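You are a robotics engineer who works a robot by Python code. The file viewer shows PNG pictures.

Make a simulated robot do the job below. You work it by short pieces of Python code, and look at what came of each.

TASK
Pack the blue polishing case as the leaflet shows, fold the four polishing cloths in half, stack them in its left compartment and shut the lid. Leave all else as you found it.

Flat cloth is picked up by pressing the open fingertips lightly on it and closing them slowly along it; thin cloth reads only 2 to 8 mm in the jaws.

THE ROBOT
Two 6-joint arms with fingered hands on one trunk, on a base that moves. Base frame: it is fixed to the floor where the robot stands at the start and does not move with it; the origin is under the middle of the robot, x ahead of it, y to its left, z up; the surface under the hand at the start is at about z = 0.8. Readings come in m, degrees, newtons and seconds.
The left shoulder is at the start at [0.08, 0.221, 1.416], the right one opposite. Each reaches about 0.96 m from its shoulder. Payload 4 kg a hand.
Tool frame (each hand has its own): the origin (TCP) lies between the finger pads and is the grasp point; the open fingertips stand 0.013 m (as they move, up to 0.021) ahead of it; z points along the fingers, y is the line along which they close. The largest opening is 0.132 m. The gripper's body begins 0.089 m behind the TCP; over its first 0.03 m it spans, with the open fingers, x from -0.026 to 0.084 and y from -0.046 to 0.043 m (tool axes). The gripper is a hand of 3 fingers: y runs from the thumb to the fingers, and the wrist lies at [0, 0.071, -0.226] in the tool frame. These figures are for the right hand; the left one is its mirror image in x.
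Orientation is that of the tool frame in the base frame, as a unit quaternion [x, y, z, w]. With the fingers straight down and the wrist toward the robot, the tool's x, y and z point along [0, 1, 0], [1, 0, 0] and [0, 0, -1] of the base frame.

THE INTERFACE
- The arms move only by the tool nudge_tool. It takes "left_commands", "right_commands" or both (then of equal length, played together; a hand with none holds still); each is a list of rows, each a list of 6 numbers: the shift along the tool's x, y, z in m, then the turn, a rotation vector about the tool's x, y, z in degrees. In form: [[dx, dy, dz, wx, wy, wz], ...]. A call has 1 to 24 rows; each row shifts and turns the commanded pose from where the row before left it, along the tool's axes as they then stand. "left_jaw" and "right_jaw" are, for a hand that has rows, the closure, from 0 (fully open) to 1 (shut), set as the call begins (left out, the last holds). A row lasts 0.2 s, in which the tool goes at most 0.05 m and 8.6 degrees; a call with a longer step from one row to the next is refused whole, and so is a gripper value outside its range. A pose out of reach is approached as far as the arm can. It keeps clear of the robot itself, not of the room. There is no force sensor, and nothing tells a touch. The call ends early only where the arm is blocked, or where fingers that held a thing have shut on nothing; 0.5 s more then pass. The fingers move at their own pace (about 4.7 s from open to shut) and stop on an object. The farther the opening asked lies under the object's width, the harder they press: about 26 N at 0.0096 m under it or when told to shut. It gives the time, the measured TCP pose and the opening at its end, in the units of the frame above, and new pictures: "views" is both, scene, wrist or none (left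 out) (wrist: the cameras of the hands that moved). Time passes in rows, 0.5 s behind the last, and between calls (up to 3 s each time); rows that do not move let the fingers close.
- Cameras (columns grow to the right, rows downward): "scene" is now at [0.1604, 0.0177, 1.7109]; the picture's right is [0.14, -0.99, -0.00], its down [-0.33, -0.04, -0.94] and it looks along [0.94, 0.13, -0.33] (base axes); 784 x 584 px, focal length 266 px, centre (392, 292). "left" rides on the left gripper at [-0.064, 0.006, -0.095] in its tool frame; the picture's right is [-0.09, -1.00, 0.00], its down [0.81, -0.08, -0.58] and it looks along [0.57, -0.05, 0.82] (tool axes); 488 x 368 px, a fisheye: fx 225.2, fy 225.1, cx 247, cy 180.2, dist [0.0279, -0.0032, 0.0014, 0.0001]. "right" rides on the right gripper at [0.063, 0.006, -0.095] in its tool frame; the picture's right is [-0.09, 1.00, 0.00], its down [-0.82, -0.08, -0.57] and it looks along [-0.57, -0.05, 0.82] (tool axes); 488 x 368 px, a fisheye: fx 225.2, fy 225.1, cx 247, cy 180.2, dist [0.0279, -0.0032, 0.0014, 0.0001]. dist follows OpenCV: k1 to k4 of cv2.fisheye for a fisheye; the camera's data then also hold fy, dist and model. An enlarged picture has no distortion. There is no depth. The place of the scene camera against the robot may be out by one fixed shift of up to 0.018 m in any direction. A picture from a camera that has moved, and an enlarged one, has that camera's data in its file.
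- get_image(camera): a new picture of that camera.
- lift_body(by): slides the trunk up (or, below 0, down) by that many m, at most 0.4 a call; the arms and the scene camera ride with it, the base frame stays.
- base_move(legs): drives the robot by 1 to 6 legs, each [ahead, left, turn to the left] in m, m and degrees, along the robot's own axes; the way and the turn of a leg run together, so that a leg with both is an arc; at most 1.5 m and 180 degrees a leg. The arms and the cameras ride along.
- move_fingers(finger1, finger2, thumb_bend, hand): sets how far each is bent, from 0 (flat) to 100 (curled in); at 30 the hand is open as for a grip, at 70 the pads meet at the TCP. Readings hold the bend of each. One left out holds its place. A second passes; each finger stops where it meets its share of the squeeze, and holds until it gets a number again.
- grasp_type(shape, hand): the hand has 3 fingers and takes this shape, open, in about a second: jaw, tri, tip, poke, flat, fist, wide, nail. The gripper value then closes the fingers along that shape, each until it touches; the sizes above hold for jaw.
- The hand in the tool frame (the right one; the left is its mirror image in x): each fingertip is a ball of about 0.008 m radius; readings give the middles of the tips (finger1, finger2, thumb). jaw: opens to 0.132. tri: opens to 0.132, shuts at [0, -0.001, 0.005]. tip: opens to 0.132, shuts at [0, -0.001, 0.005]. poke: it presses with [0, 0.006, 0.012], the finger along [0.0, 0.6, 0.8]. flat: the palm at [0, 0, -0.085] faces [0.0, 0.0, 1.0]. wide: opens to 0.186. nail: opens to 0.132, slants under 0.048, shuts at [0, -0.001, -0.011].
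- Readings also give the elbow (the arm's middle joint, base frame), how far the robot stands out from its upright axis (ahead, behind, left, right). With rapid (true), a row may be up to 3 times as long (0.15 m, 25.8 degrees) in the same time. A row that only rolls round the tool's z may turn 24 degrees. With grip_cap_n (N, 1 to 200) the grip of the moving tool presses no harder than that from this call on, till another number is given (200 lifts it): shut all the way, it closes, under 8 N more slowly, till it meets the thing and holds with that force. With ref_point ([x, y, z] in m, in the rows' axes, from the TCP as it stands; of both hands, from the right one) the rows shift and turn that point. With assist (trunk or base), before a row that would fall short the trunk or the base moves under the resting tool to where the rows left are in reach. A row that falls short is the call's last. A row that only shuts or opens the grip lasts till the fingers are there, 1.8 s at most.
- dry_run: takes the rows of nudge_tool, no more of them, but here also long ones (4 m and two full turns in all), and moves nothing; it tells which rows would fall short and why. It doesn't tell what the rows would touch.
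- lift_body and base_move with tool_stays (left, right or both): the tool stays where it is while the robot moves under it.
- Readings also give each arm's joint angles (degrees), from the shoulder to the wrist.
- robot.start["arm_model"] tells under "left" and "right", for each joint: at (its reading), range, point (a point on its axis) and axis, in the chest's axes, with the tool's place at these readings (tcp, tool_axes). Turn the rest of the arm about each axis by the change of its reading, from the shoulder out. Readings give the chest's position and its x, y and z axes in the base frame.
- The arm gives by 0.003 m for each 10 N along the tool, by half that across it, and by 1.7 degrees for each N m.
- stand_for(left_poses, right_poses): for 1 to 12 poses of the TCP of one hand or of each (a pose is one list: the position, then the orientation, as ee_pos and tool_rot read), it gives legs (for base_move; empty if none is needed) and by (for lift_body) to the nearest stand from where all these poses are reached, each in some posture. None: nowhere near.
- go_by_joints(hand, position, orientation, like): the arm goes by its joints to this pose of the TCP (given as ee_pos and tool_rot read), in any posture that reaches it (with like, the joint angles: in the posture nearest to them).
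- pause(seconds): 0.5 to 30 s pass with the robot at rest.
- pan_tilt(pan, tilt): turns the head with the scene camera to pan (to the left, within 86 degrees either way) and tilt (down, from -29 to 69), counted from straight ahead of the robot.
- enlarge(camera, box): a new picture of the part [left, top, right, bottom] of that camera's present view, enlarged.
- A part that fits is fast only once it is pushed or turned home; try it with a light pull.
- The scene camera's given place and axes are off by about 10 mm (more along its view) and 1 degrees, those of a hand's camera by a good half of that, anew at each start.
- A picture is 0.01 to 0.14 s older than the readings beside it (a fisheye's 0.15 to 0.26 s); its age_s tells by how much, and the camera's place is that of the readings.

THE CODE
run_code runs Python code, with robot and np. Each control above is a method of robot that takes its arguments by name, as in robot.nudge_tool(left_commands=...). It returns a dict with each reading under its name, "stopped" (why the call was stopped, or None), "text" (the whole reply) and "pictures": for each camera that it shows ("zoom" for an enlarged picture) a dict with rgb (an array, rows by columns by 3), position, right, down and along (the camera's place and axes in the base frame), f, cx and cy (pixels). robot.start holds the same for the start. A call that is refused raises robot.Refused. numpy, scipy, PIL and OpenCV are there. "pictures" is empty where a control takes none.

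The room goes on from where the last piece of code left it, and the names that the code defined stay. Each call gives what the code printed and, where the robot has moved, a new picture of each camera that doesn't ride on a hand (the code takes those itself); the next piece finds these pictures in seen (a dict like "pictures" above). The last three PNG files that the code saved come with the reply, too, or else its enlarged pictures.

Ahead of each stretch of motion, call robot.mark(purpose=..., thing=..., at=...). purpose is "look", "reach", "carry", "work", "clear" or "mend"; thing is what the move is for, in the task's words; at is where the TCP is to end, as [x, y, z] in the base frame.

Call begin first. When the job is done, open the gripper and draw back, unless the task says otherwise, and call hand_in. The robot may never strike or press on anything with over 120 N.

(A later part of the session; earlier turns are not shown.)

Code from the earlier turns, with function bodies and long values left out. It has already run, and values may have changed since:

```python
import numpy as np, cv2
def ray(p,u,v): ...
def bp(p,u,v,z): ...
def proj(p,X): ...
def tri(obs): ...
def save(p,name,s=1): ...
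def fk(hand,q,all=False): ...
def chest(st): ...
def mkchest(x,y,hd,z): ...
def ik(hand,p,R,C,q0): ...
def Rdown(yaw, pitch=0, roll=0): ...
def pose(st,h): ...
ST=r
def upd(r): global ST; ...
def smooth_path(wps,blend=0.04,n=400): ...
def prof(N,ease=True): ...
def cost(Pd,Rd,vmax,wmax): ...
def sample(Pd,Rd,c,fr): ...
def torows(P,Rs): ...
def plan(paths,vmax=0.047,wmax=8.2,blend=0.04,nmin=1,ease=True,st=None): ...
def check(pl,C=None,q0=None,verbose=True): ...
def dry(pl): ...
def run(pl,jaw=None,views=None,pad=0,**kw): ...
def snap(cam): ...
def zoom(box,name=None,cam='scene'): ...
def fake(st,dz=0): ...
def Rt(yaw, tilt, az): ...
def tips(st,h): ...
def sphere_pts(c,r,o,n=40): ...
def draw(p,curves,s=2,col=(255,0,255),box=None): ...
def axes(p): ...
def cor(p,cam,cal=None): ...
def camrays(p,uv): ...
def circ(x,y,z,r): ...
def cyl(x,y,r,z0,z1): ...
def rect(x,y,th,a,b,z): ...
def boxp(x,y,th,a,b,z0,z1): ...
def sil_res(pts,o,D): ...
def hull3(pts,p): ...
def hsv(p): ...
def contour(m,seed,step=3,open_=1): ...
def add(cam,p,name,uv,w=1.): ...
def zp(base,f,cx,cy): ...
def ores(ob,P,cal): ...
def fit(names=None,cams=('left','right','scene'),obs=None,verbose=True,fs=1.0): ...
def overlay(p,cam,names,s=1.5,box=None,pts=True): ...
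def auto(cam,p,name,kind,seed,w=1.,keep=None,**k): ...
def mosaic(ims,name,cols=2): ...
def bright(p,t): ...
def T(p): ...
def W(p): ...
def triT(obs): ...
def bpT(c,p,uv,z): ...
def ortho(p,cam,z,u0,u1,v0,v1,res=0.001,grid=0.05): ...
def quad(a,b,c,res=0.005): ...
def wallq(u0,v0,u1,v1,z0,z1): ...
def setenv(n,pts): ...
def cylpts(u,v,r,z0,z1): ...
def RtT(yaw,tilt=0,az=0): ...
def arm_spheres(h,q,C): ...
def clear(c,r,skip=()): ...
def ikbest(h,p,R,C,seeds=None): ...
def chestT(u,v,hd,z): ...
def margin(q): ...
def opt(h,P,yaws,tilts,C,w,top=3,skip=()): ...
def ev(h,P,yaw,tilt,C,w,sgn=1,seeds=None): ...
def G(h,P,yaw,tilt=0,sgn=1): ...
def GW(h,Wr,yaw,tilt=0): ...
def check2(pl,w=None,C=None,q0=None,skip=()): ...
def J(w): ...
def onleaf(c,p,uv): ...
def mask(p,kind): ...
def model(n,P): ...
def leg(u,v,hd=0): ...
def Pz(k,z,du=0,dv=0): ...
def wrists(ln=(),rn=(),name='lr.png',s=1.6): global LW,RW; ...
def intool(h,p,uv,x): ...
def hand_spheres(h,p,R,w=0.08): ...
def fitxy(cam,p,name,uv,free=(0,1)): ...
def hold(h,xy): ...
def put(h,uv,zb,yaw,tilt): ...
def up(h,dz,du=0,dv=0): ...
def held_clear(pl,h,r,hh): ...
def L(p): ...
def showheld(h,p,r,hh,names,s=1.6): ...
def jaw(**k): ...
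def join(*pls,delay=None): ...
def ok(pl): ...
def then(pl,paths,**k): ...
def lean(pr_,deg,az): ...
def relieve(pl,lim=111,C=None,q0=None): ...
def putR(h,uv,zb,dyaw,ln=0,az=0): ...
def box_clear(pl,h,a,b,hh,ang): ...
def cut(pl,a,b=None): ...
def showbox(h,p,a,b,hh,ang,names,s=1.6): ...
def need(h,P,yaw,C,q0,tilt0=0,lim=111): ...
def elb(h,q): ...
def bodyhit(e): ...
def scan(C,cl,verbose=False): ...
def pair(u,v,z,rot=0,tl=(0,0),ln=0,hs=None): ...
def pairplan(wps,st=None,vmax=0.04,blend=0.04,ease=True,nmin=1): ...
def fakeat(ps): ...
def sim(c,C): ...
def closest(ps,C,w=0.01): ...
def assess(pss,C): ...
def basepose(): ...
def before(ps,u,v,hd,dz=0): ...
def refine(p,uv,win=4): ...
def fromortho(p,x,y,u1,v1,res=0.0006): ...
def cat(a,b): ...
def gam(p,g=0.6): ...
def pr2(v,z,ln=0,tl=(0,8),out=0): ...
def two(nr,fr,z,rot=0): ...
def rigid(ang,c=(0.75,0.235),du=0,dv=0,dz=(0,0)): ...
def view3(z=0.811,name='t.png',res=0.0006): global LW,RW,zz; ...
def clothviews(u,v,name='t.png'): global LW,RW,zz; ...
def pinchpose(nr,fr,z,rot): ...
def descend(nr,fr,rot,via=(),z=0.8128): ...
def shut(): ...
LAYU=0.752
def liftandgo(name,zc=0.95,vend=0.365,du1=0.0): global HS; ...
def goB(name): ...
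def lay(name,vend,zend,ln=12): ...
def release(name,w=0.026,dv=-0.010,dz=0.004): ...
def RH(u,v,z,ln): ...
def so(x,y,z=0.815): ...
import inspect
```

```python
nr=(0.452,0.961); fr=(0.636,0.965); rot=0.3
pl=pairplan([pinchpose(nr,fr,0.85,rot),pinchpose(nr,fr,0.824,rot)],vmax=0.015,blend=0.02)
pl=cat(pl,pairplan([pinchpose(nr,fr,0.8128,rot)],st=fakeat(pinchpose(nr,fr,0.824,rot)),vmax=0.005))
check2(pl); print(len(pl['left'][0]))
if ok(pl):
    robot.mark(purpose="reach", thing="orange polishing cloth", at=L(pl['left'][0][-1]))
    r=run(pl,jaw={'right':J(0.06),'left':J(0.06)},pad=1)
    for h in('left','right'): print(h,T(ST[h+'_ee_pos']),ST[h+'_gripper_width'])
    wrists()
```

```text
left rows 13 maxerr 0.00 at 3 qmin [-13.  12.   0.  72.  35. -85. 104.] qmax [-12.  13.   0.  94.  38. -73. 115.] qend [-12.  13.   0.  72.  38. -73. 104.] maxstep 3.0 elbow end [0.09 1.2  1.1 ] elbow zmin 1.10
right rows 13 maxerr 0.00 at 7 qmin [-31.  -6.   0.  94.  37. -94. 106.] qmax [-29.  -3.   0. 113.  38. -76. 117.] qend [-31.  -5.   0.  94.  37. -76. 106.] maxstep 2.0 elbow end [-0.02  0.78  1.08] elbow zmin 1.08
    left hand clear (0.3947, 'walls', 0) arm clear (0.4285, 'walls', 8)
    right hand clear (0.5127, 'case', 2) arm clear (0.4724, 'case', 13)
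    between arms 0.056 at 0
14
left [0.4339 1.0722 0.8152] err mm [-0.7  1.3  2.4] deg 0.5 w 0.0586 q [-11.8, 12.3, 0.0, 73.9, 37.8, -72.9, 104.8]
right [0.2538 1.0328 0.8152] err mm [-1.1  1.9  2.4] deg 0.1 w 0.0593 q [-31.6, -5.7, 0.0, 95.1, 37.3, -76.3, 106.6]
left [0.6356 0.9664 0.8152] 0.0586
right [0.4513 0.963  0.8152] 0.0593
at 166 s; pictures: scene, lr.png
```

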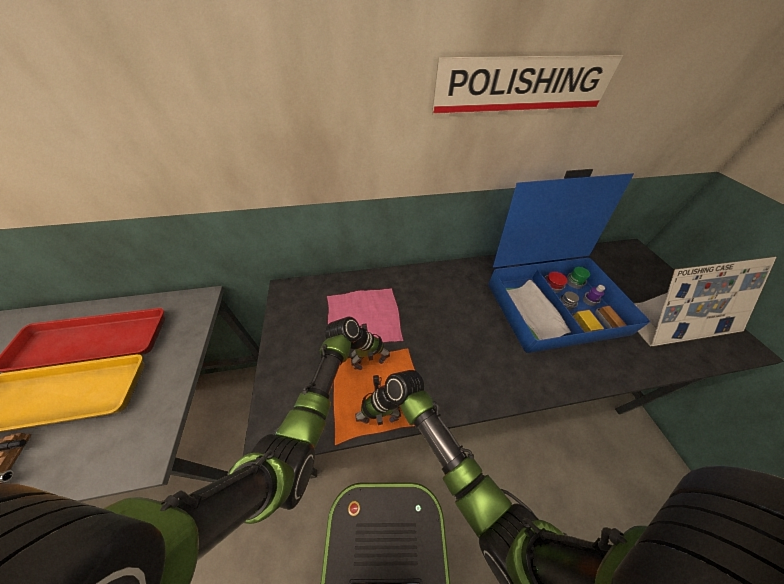

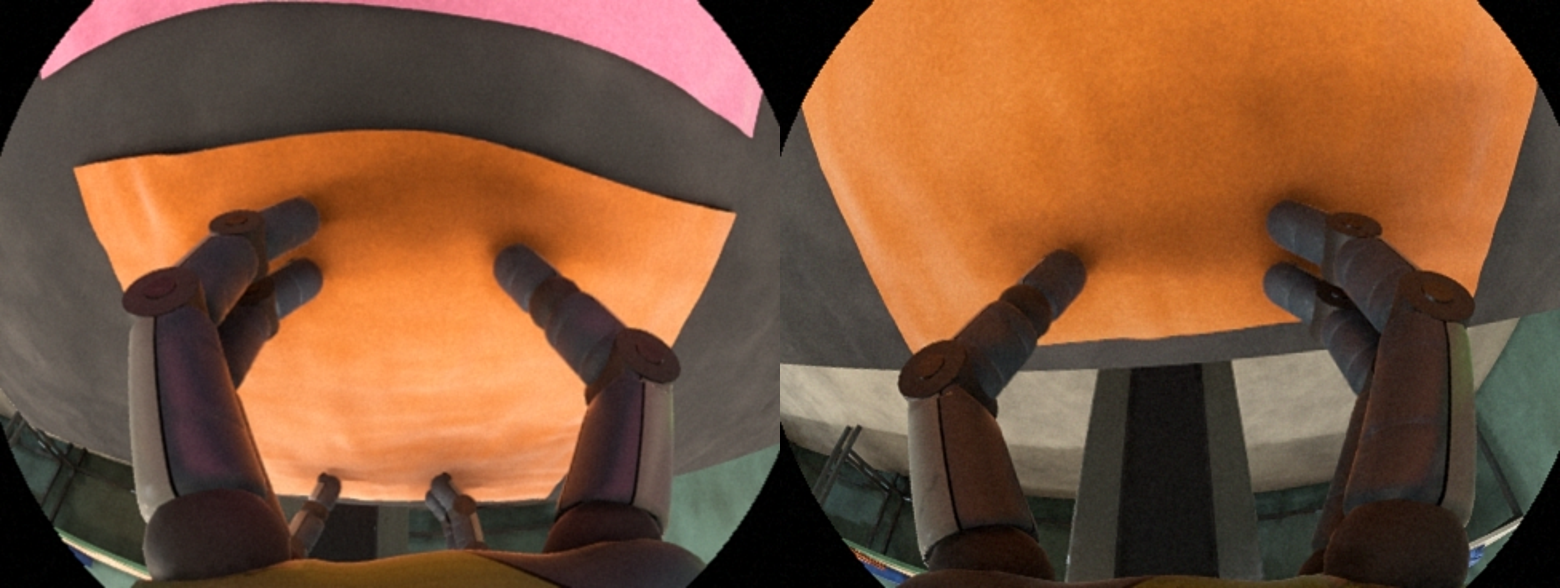

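```python
robot.mark(purpose="reach", thing="orange polishing cloth (pinch)", at=L(ST['left_ee_pos']))
jaw(left=0.028,right=0.028,cap=7); wrists()
```

```text
left w 0.0317 [0.4348, 1.0715, 0.8144] [[-0.0126, 0.0207, 0.0048], [0.0116, 0.0214, 0.0037], [0.0001, -0.0225, 0.0026]] None
right w 0.0331 [0.2553, 1.0322, 0.814] [[0.0114, 0.0219, 0.0044], [-0.0124, 0.0229, 0.0045], [0.0001, -0.0235, 0.0019]] None
at 168 s; pictures: scene, lr.png
```

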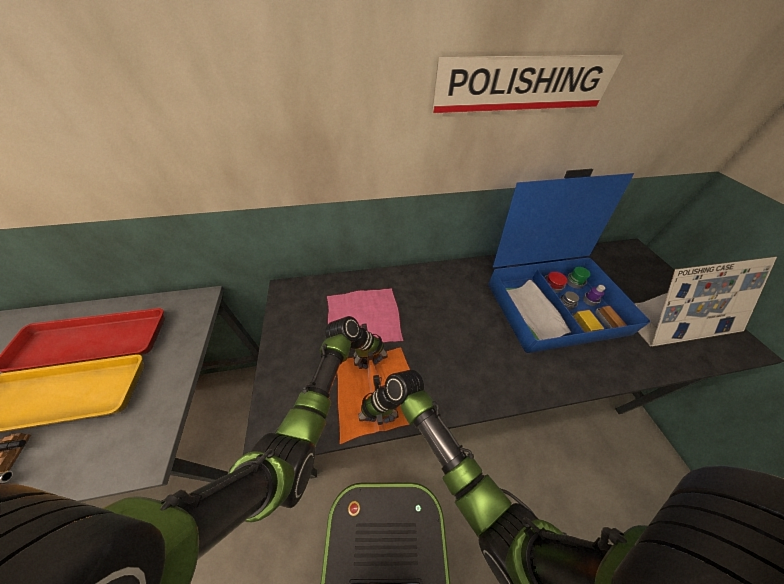

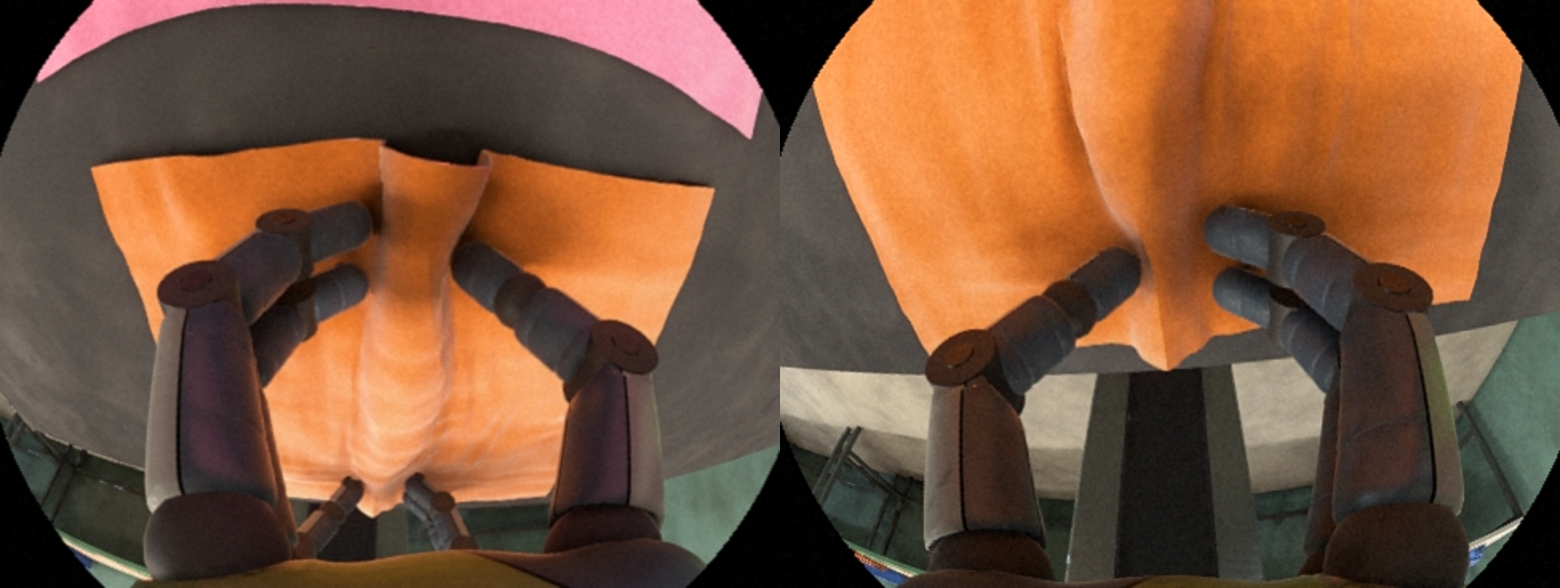

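```python
shut(); wrists()
```

```text
left None 0.006 [0.6356 0.9654 0.8137] [[-0.0124, 0.0058, 0.003], [0.0115, 0.0077, 0.0041], [0.0002, -0.008, 0.0021]]
right None 0.0067 [0.4519 0.9616 0.8139] [[0.0116, 0.007, 0.004], [-0.0116, 0.0065, 0.003], [-0.0005, -0.0074, 0.0023]]
at 171 s; pictures: scene, lr.png
```

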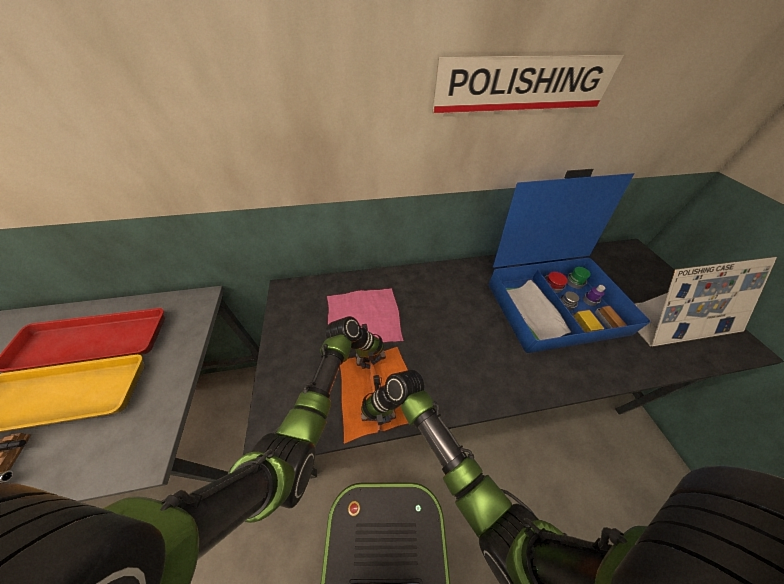

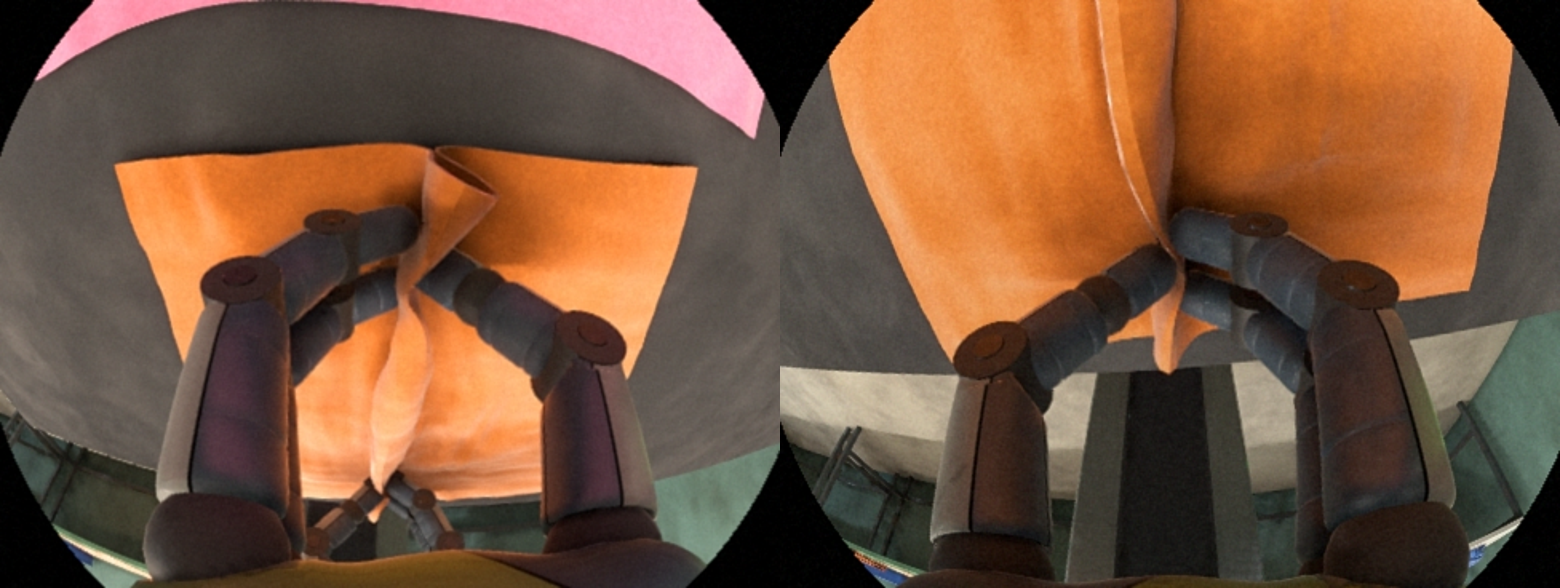

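```python
r=liftandgo("orange polishing cloth"); wrists(); print(ST['left_gripper_width'],ST['right_gripper_width'])
```

```text
{'right': array([0.4748, 0.9487, 0.95  ]), 'left': array([0.6585, 0.949 , 0.95  ])}
left lean [0. 0. 0. 0. 0. 0. 0. 0. 0.] max turn/row 3.0
right lean [0. 0. 0. 0. 0. 0. 0. 0. 0.] max turn/row 0.4
left rows 8 maxerr 0.00 at 8 qmin [-14.  13.   0.  72.  33. -85. 105.] qmax [-12.  13.   0.  95.  38. -73. 115.] qend [-14.  13.   0.  95.  33. -84. 115.] maxstep 4.0 elbow end [0.09 1.2  1.1 ] elbow zmin 1.10
right rows 8 maxerr 0.00 at 1 qmin [-31.  -5.   0.  94.  36. -96. 106.] qmax [-27.  -1.   0. 113.  38. -76. 117.] qend [-27.  -1.   0. 113.  38. -96. 117.] maxstep 4.0 elbow end [0.   0.79 1.08] elbow zmin 1.08
    left hand clear (0.3885, 'walls', 8) arm clear (0.4267, 'walls', 4)
    right hand clear (0.5098, 'case', 8) arm clear (0.4746, 'case', 0)
    between arms 0.048 at 8
left [0.4601 1.0589 0.9501] err mm [ 0.3 -0.7  0.1] deg 0.3 w 0.0053 q [-14.0, 12.5, 0.0, 96.0, 33.1, -84.0, 115.1]
right [0.2793 1.0226 0.9493] err mm [-0.4 -0.7 -0.7] deg 0.1 w 0.0065 q [-27.7, -2.1, 0.0, 113.9, 37.9, -95.9, 117.0]
0.0053 0.0065
at 174 s; pictures: scene, lr.png
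```

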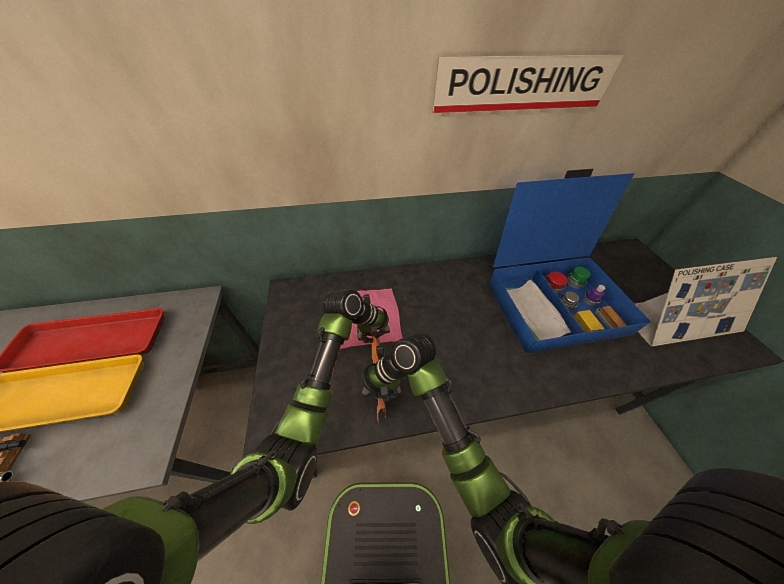

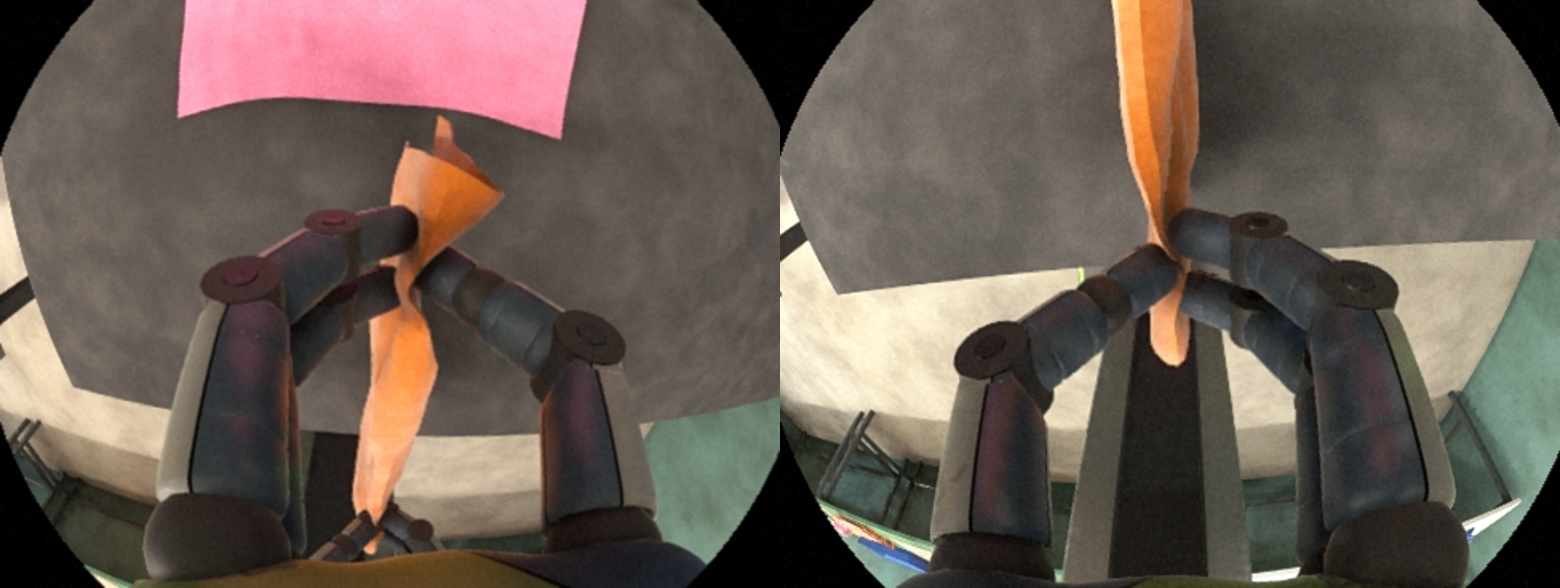

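```python
r=goB("orange polishing cloth"); wrists(); view3(0.825)
```

```text
None [0.2709 0.4186 0.    ] [0.1836, 0.4636, 0.7] [0.838  0.3599 0.9497] [0.6536 0.3615 0.9492] 0.0053 0.0065
at 178 s; pictures: scene, lr.png, t.png
```

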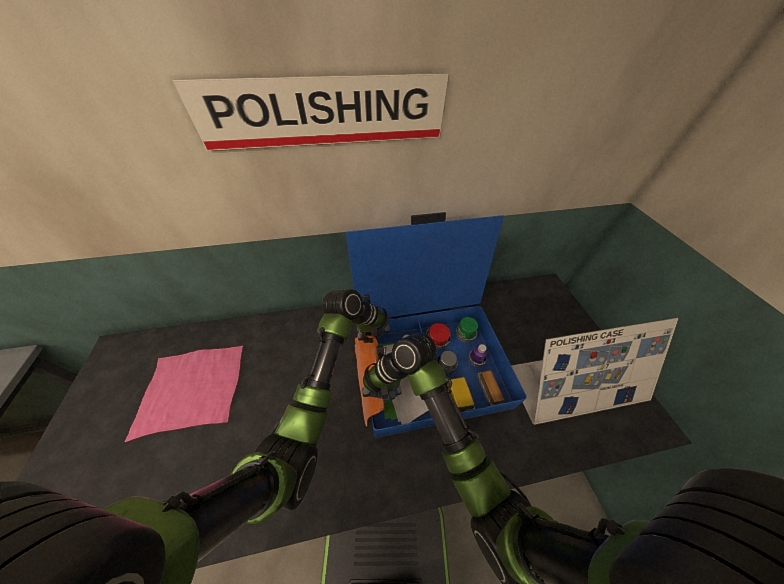

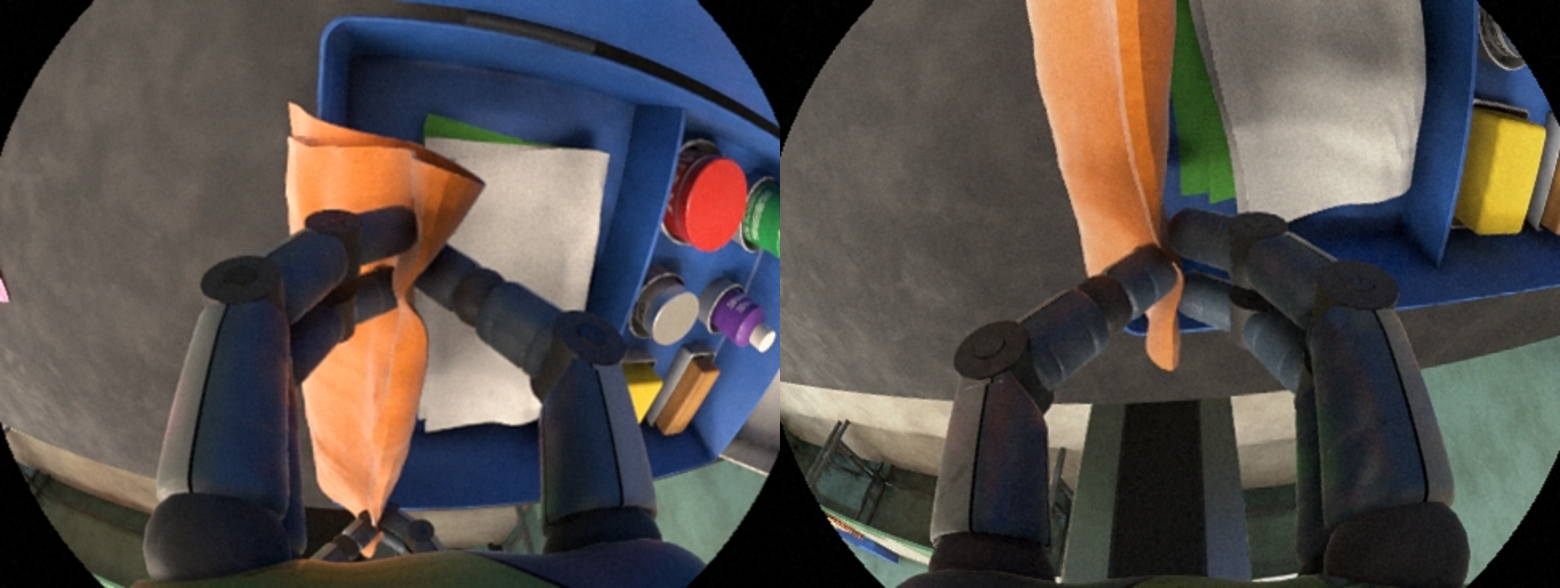

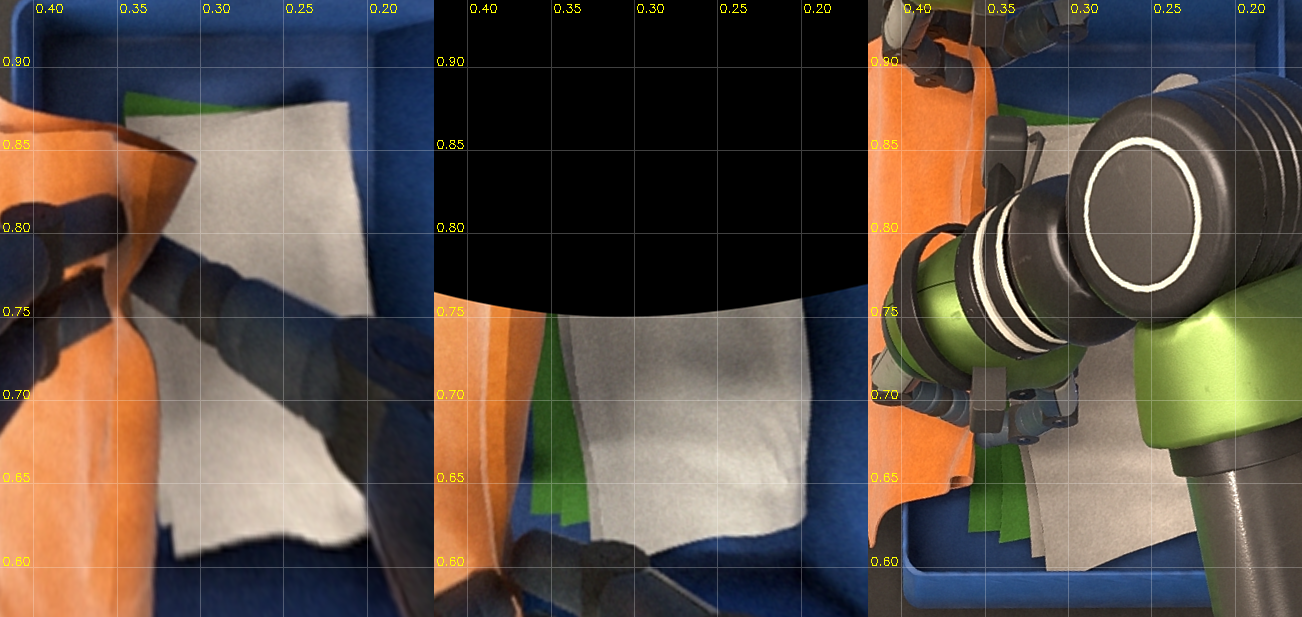

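```python
r=lay("orange polishing cloth",0.26,0.85); wrists(); view3(0.825)
```

```text
left rows 9 maxerr 0.00 at 1 qmin [-28.  13.   0.  59.  20. -84. 115.] qmax [-14.  27.   0.  95.  33. -64. 120.] qend [-28.  27.   0.  59.  20. -64. 120.] maxstep 6.0 elbow end [0.44 0.59 1.14] elbow zmin 1.10
right rows 9 maxerr 0.00 at 4 qmin [-27.  -4.   0.  96.  38. -97.  87.] qmax [ -4.  -2.   0. 113.  52. -94. 117.] qend [ -4.  -4.   0.  96.  52. -97.  87.] maxstep 4.0 elbow end [0.28 0.25 1.08] elbow zmin 1.08
    left hand clear (0.0268, 'case', 9) arm clear (0.0943, 'lid', 9)
    right hand clear (0.027, 'case', 9) arm clear (0.1, 'case', 9)
    between arms 0.048 at 5
open clear [(0.0221, 'case'), (0.0222, 'case')]
left [0.7759 0.4199 0.8502] err mm [-0.7 -0.4  0.2] deg 0.4 w 0.0053 q [-28.2, 25.7, 0.0, 61.5, 19.5, -64.7, 120.4]
right [0.5957 0.3842 0.8501] err mm [-0.7 -0.1  0.1] deg 0.1 w 0.0065 q [-3.6, -4.7, 0.0, 96.7, 51.9, -96.6, 87.0]
at 181 s; pictures: scene, lr.png, t.png
```

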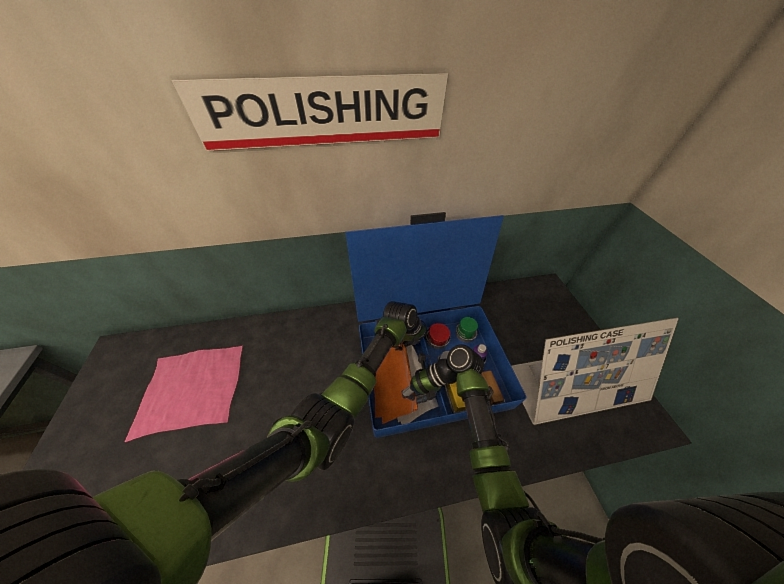

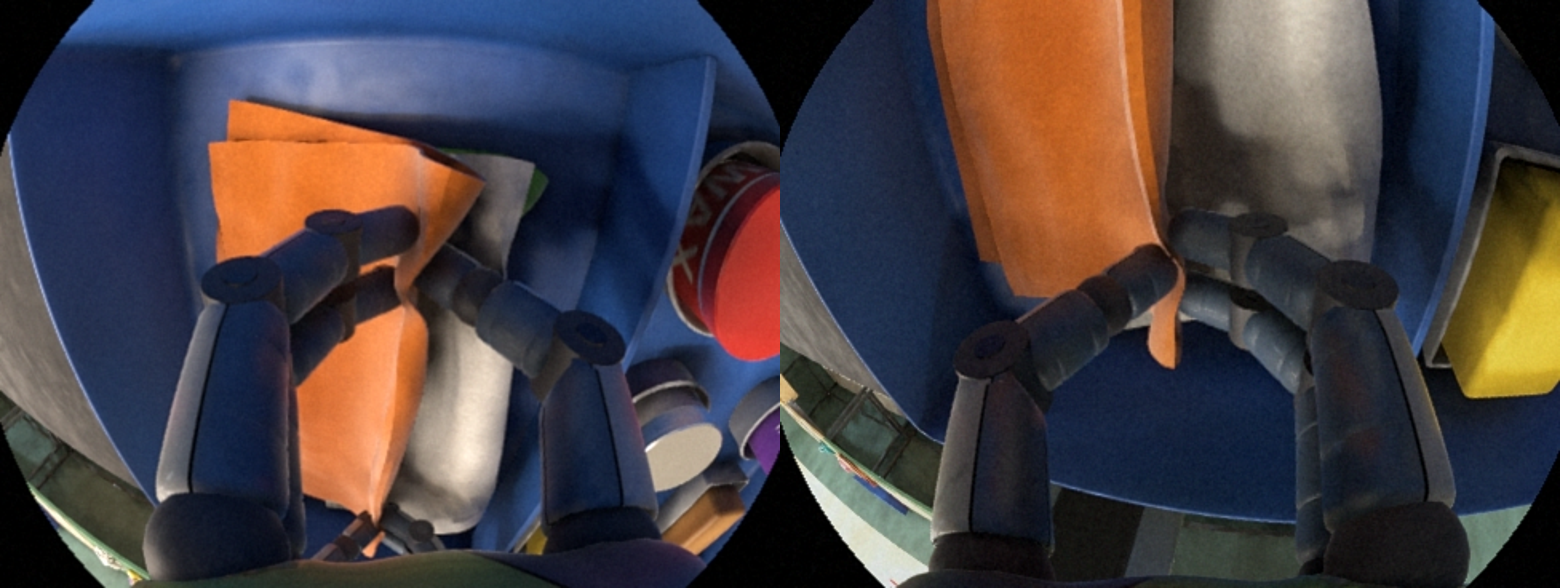

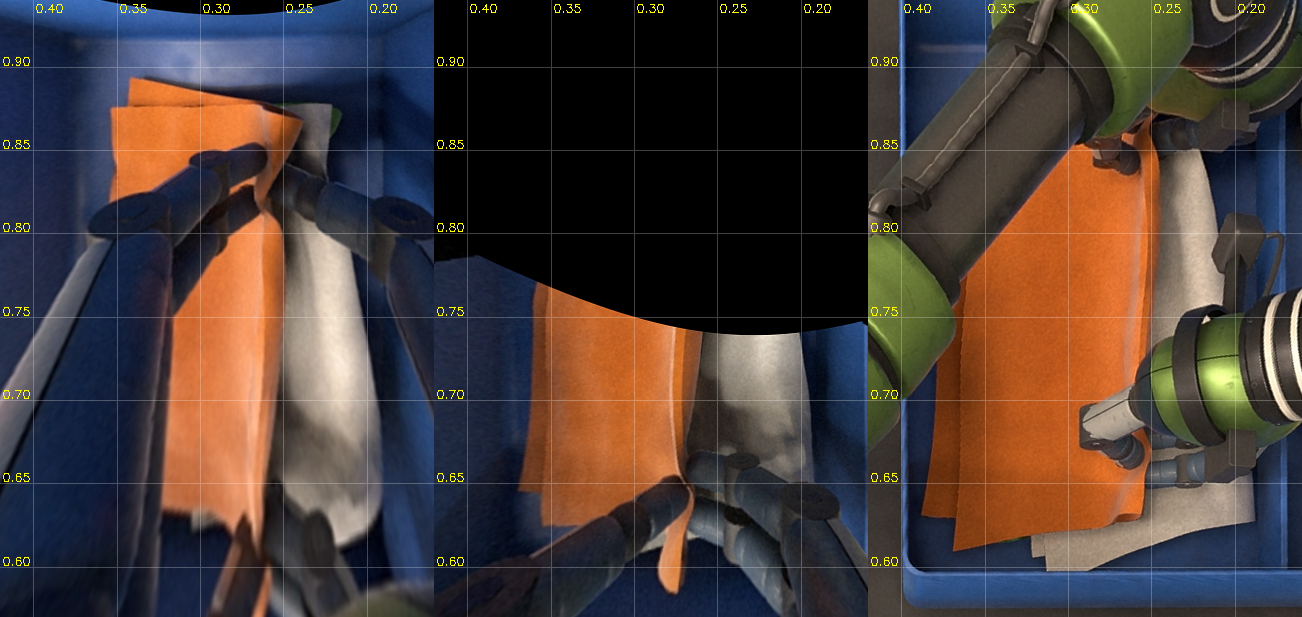

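```python
r=release("orange polishing cloth",dv=-0.008,dz=0.005); wrists()
```

```text
[(0.0209, 'case'), (0.0209, 'case')]
left [0.7775 0.4129 0.8553] err mm [0.  0.8 0.1] deg 0.1 w 0.025 q [-28.8, 26.5, 0.0, 61.2, 19.2, -64.9, 121.1]
right [0.5972 0.3771 0.8551] err mm [-0.1  0.7  0. ] deg 0.0 w 0.0259 q [-2.4, -4.6, 0.0, 97.4, 52.0, -98.1, 86.9]
at 182 s; pictures: scene, lr.png
```

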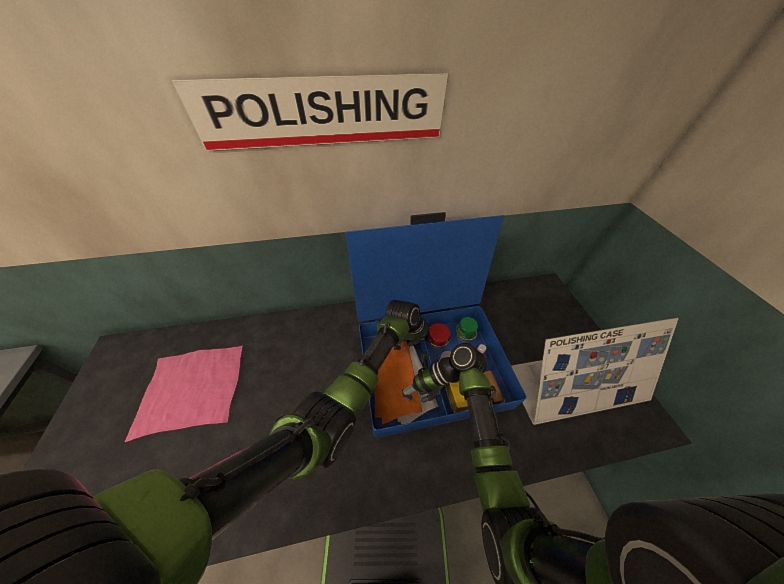

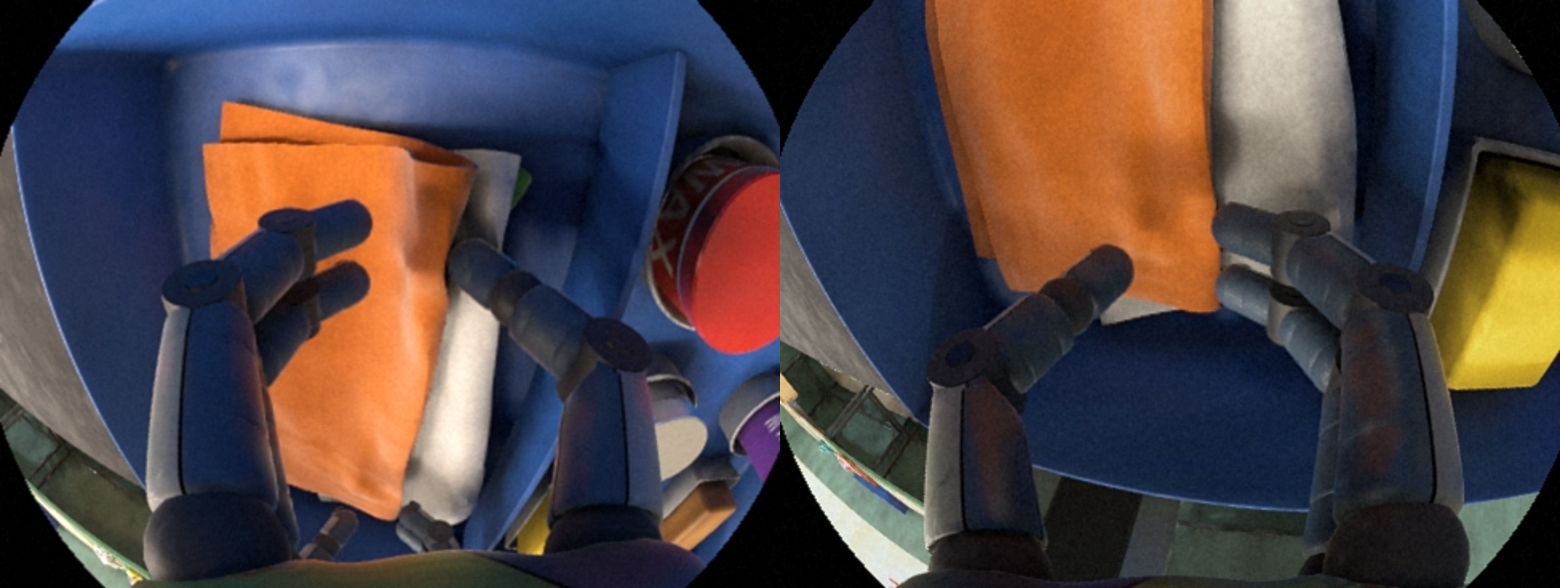

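```python
w1={h:up(h,0.045,0,-0.003) for h in('left','right')}
w2=pair(0.752,0.29,0.935,tl=(0,5),ln=5)
w3=pair(0.752,0.365,0.94,tl=(0,5))
pl=pairplan([w1,w2,w3],vmax=0.028,blend=0.02); pl=relieve(pl); check2(pl,{'left':0.045,'right':0.045})
for i in range(len(pl['left'][0])): print(T(pl['left'][0][i]),T(pl['right'][0][i]))
if ok(pl):
    robot.mark(purpose="clear", thing="orange polishing cloth", at=L(pl['left'][0][-1]))
    r=run(pl,jaw={'left':J(0.06),'right':J(0.06)})
    wrists(); view3(0.83)
```

```text
left lean [0. 0. 0. 0. 0. 0. 0. 0. 0.] max turn/row 3.3
right lean [0. 0. 0. 0. 0. 0. 0. 0. 0.] max turn/row 3.2
left rows 8 maxerr 0.00 at 7 qmin [-29.  15.   0.  60.  19. -85. 115.] qmax [-12.  27.   0.  91.  35. -64. 123.] qend [-12.  15.   0.  91.  35. -85. 115.] maxstep 6.0 elbow end [0.39 0.66 1.11] elbow zmin 1.11
right rows 8 maxerr 0.00 at 8 qmin [ -28.   -4.    0.   96.   38. -102.   87.] qmax [ -2.  -1.   0. 111.  52. -95. 115.] qend [-28.  -1.   0. 110.  38. -95. 115.] maxstep 5.0 elbow end [0.29 0.26 1.08] elbow zmin 1.08
    left hand clear (0.0177, 'case', 0) arm clear (0.0964, 'lid', 0)
    right hand clear (0.0175, 'case', 0) arm clear (0.1038, 'case', 0)
    between arms 0.048 at 1
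[0.8433 0.2525 0.8553] [0.6595 0.2528 0.8551]
[0.8433 0.2516 0.8691] [0.6595 0.2519 0.8689]
[0.8434 0.2521 0.894 ] [0.6595 0.2523 0.8938]
[0.8436 0.266  0.9144] [0.6598 0.2661 0.9143]
[0.8438 0.2859 0.9296] [0.66   0.2859 0.9296]
[0.8439 0.3099 0.9363] [0.6601 0.3099 0.9363]
[0.8439 0.3349 0.938 ] [0.6601 0.3349 0.938 ]
[0.8439 0.355  0.9393] [0.6601 0.355  0.9393]
[0.8439 0.365  0.94  ] [0.6601 0.365  0.94  ]
left [0.7565 0.5231 0.9411] err mm [ 0.5 -0.2  1.1] deg 0.5 w 0.0598 q [-12.8, 14.8, 0.0, 91.7, 34.0, -85.3, 115.1]
right [0.5763 0.4887 0.9397] err mm [ 0.5  1.4 -0.3] deg 0.3 w 0.0595 q [-27.7, -0.9, 0.0, 111.0, 38.2, -94.9, 115.8]
at 185 s; pictures: scene, lr.png, t.png
```

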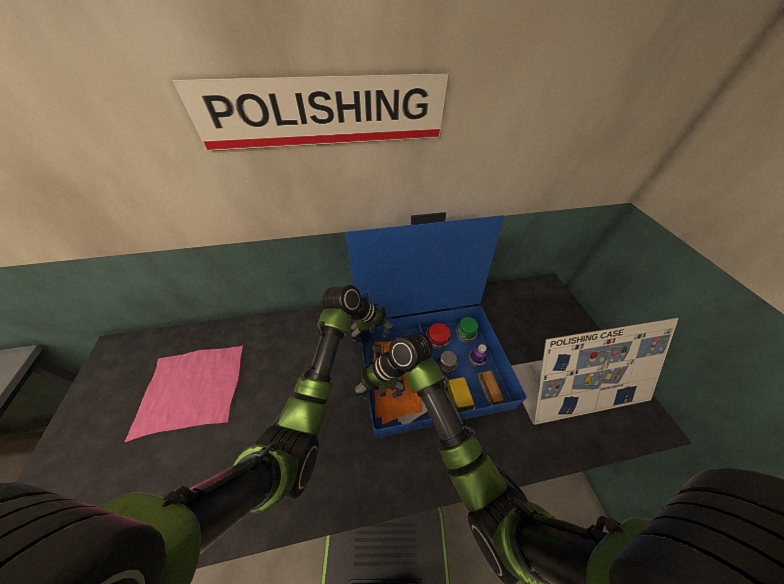

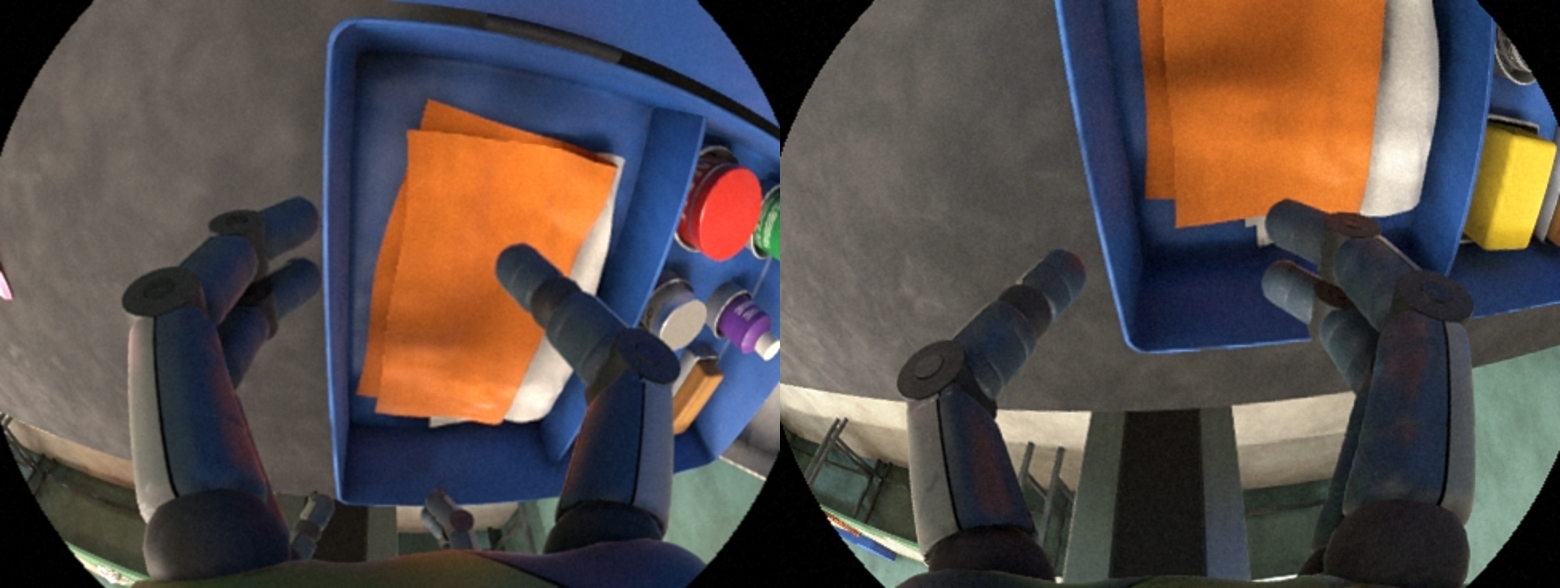

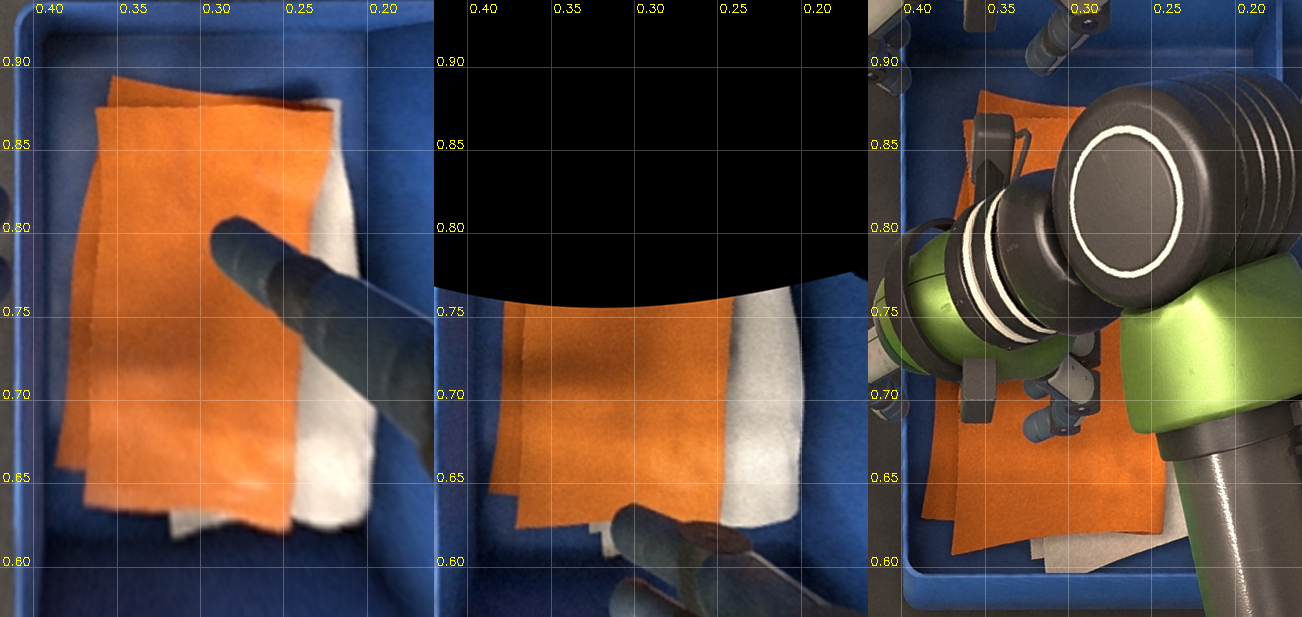

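```python
sc=snap('scene'); b_=(0.66,1.0,0.79,1.15)
uv=proj(cor(sc,'scene'),np.array([W((a,c,0.8045)) for a in b_[:2] for c in b_[2:]])); zz=zoom([*(uv.min(0)-3),*(uv.max(0)+3)])
mosaic([ortho(zz,'scene',0.8045,*b_,0.0005)],'t.png',1)
print(ST['robot x, y, heading'],T(ST['robot x, y, heading'][:2]+[0]))
nr=(0.745,0.965); fr=(0.925,0.979)
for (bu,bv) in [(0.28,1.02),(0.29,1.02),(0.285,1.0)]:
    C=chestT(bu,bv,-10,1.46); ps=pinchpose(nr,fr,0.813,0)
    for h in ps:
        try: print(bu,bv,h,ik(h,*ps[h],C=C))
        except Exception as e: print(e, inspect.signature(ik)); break
```

```text
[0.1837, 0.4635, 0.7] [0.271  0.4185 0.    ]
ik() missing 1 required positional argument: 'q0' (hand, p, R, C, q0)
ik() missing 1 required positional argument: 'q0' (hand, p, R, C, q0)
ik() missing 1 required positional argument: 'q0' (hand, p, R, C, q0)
at 185 s; pictures: t.png
```

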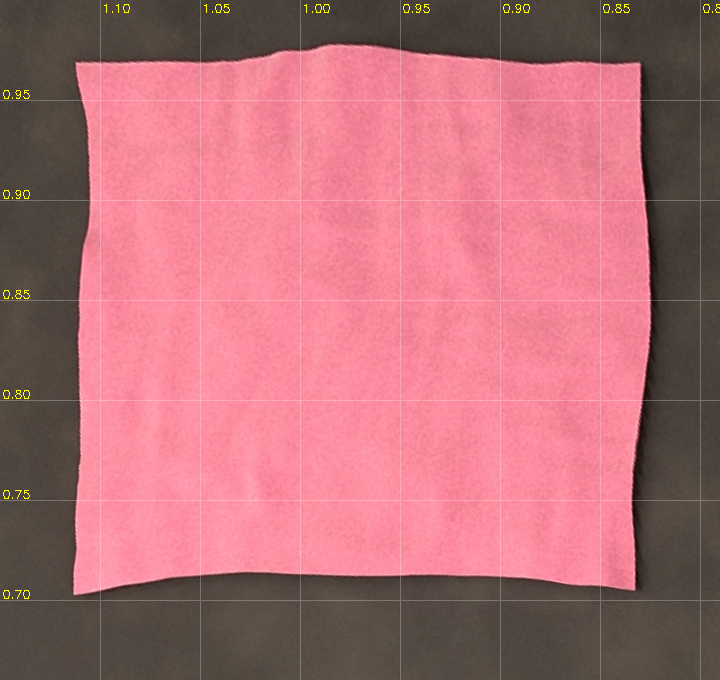

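```python
robot.mark(purpose="reach", thing="pink polishing cloth", at=L(W((0.936,0.975,0.813))))
r=upd(robot.base_move(legs=[leg(0.285,1.022,-10)])); print(r['stopped'],T(ST['robot x, y, heading'][:2]+[0]),ST['robot x, y, heading'],T(ST['left_ee_pos']),T(ST['right_ee_pos']))
clothviews(0.84,0.97)
```

```text
None [0.2982 1.0326 0.    ] [0.0901, 1.071, -0.1] [0.8696 0.9716 0.9406] [0.6855 0.9749 0.9399]
at 188 s; pictures: scene, t.png
```

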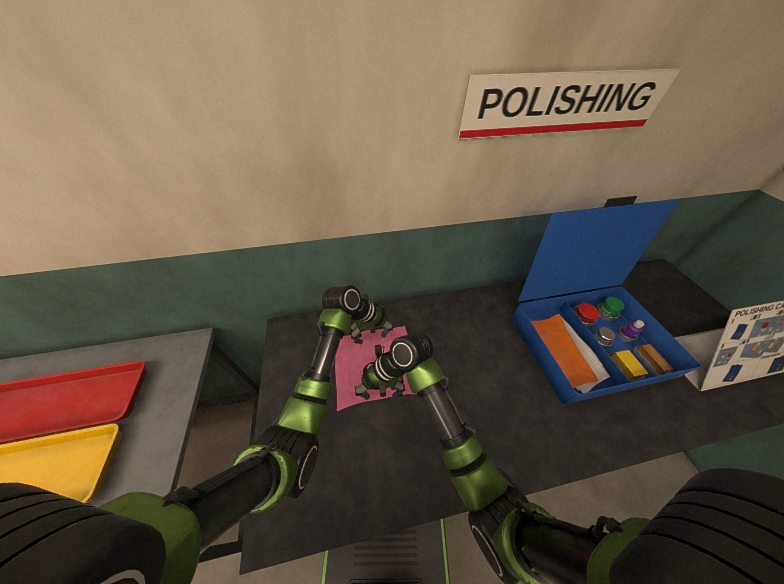

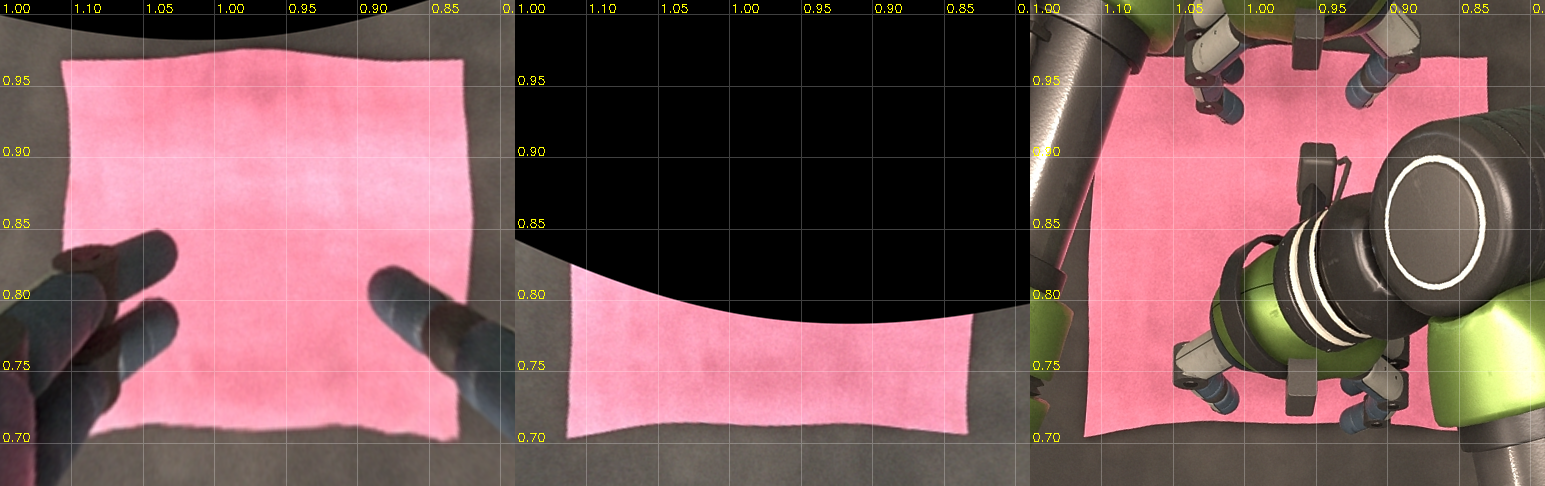

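```python
nr=(0.752,0.965); fr=(0.935,0.976); rot=0.5
pl=descend(nr,fr,rot)
if ok(pl):
    robot.mark(purpose="reach", thing="pink polishing cloth", at=L(pl['left'][0][-1]))
    r=run(pl,pad=1)
    for h in('left','right'): print(h,T(ST[h+'_ee_pos']),ST[h+'_gripper_width'])
    wrists()
```

```text
left rows 10 maxerr 0.00 at 4 qmin [-13.  15.   0.  44.  34. -85.  97.] qmax [ -9.  32.   0.  90.  41. -66. 115.] qend [ -9.  32.   0.  44.  41. -66.  97.] maxstep 10.0 elbow end [0.39 1.26 1.16] elbow zmin 1.11
right rows 10 maxerr 0.00 at 6 qmin [-27.  -0.   0.  78.  38. -95.  98.] qmax [-24.   9.   0. 110.  39. -80. 115.] qend [-24.   9.   0.  78.  39. -80.  98.] maxstep 7.0 elbow end [0.25 0.89 1.09] elbow zmin 1.08
    left hand clear (0.0971, 'walls', 5) arm clear (0.1297, 'walls', 5)
    right hand clear (0.28, 'walls', 5) arm clear (0.3114, 'walls', 5)
    between arms 0.055 at 0
left [0.7255 1.1416 0.8152] err mm [-0.1  1.3  2.4] deg 0.3 w 0.0595 q [-8.8, 30.2, 0.0, 46.9, 40.4, -66.9, 97.7]
right [0.5484 1.0957 0.8152] err mm [0.1 2.1 2.4] deg 0.2 w 0.0595 q [-24.4, 7.9, 0.0, 79.8, 38.8, -80.2, 98.1]
left [0.9351 0.9773 0.8152] 0.0595
right [0.7525 0.967  0.8152] 0.0595
at 191 s; pictures: scene, lr.png
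```

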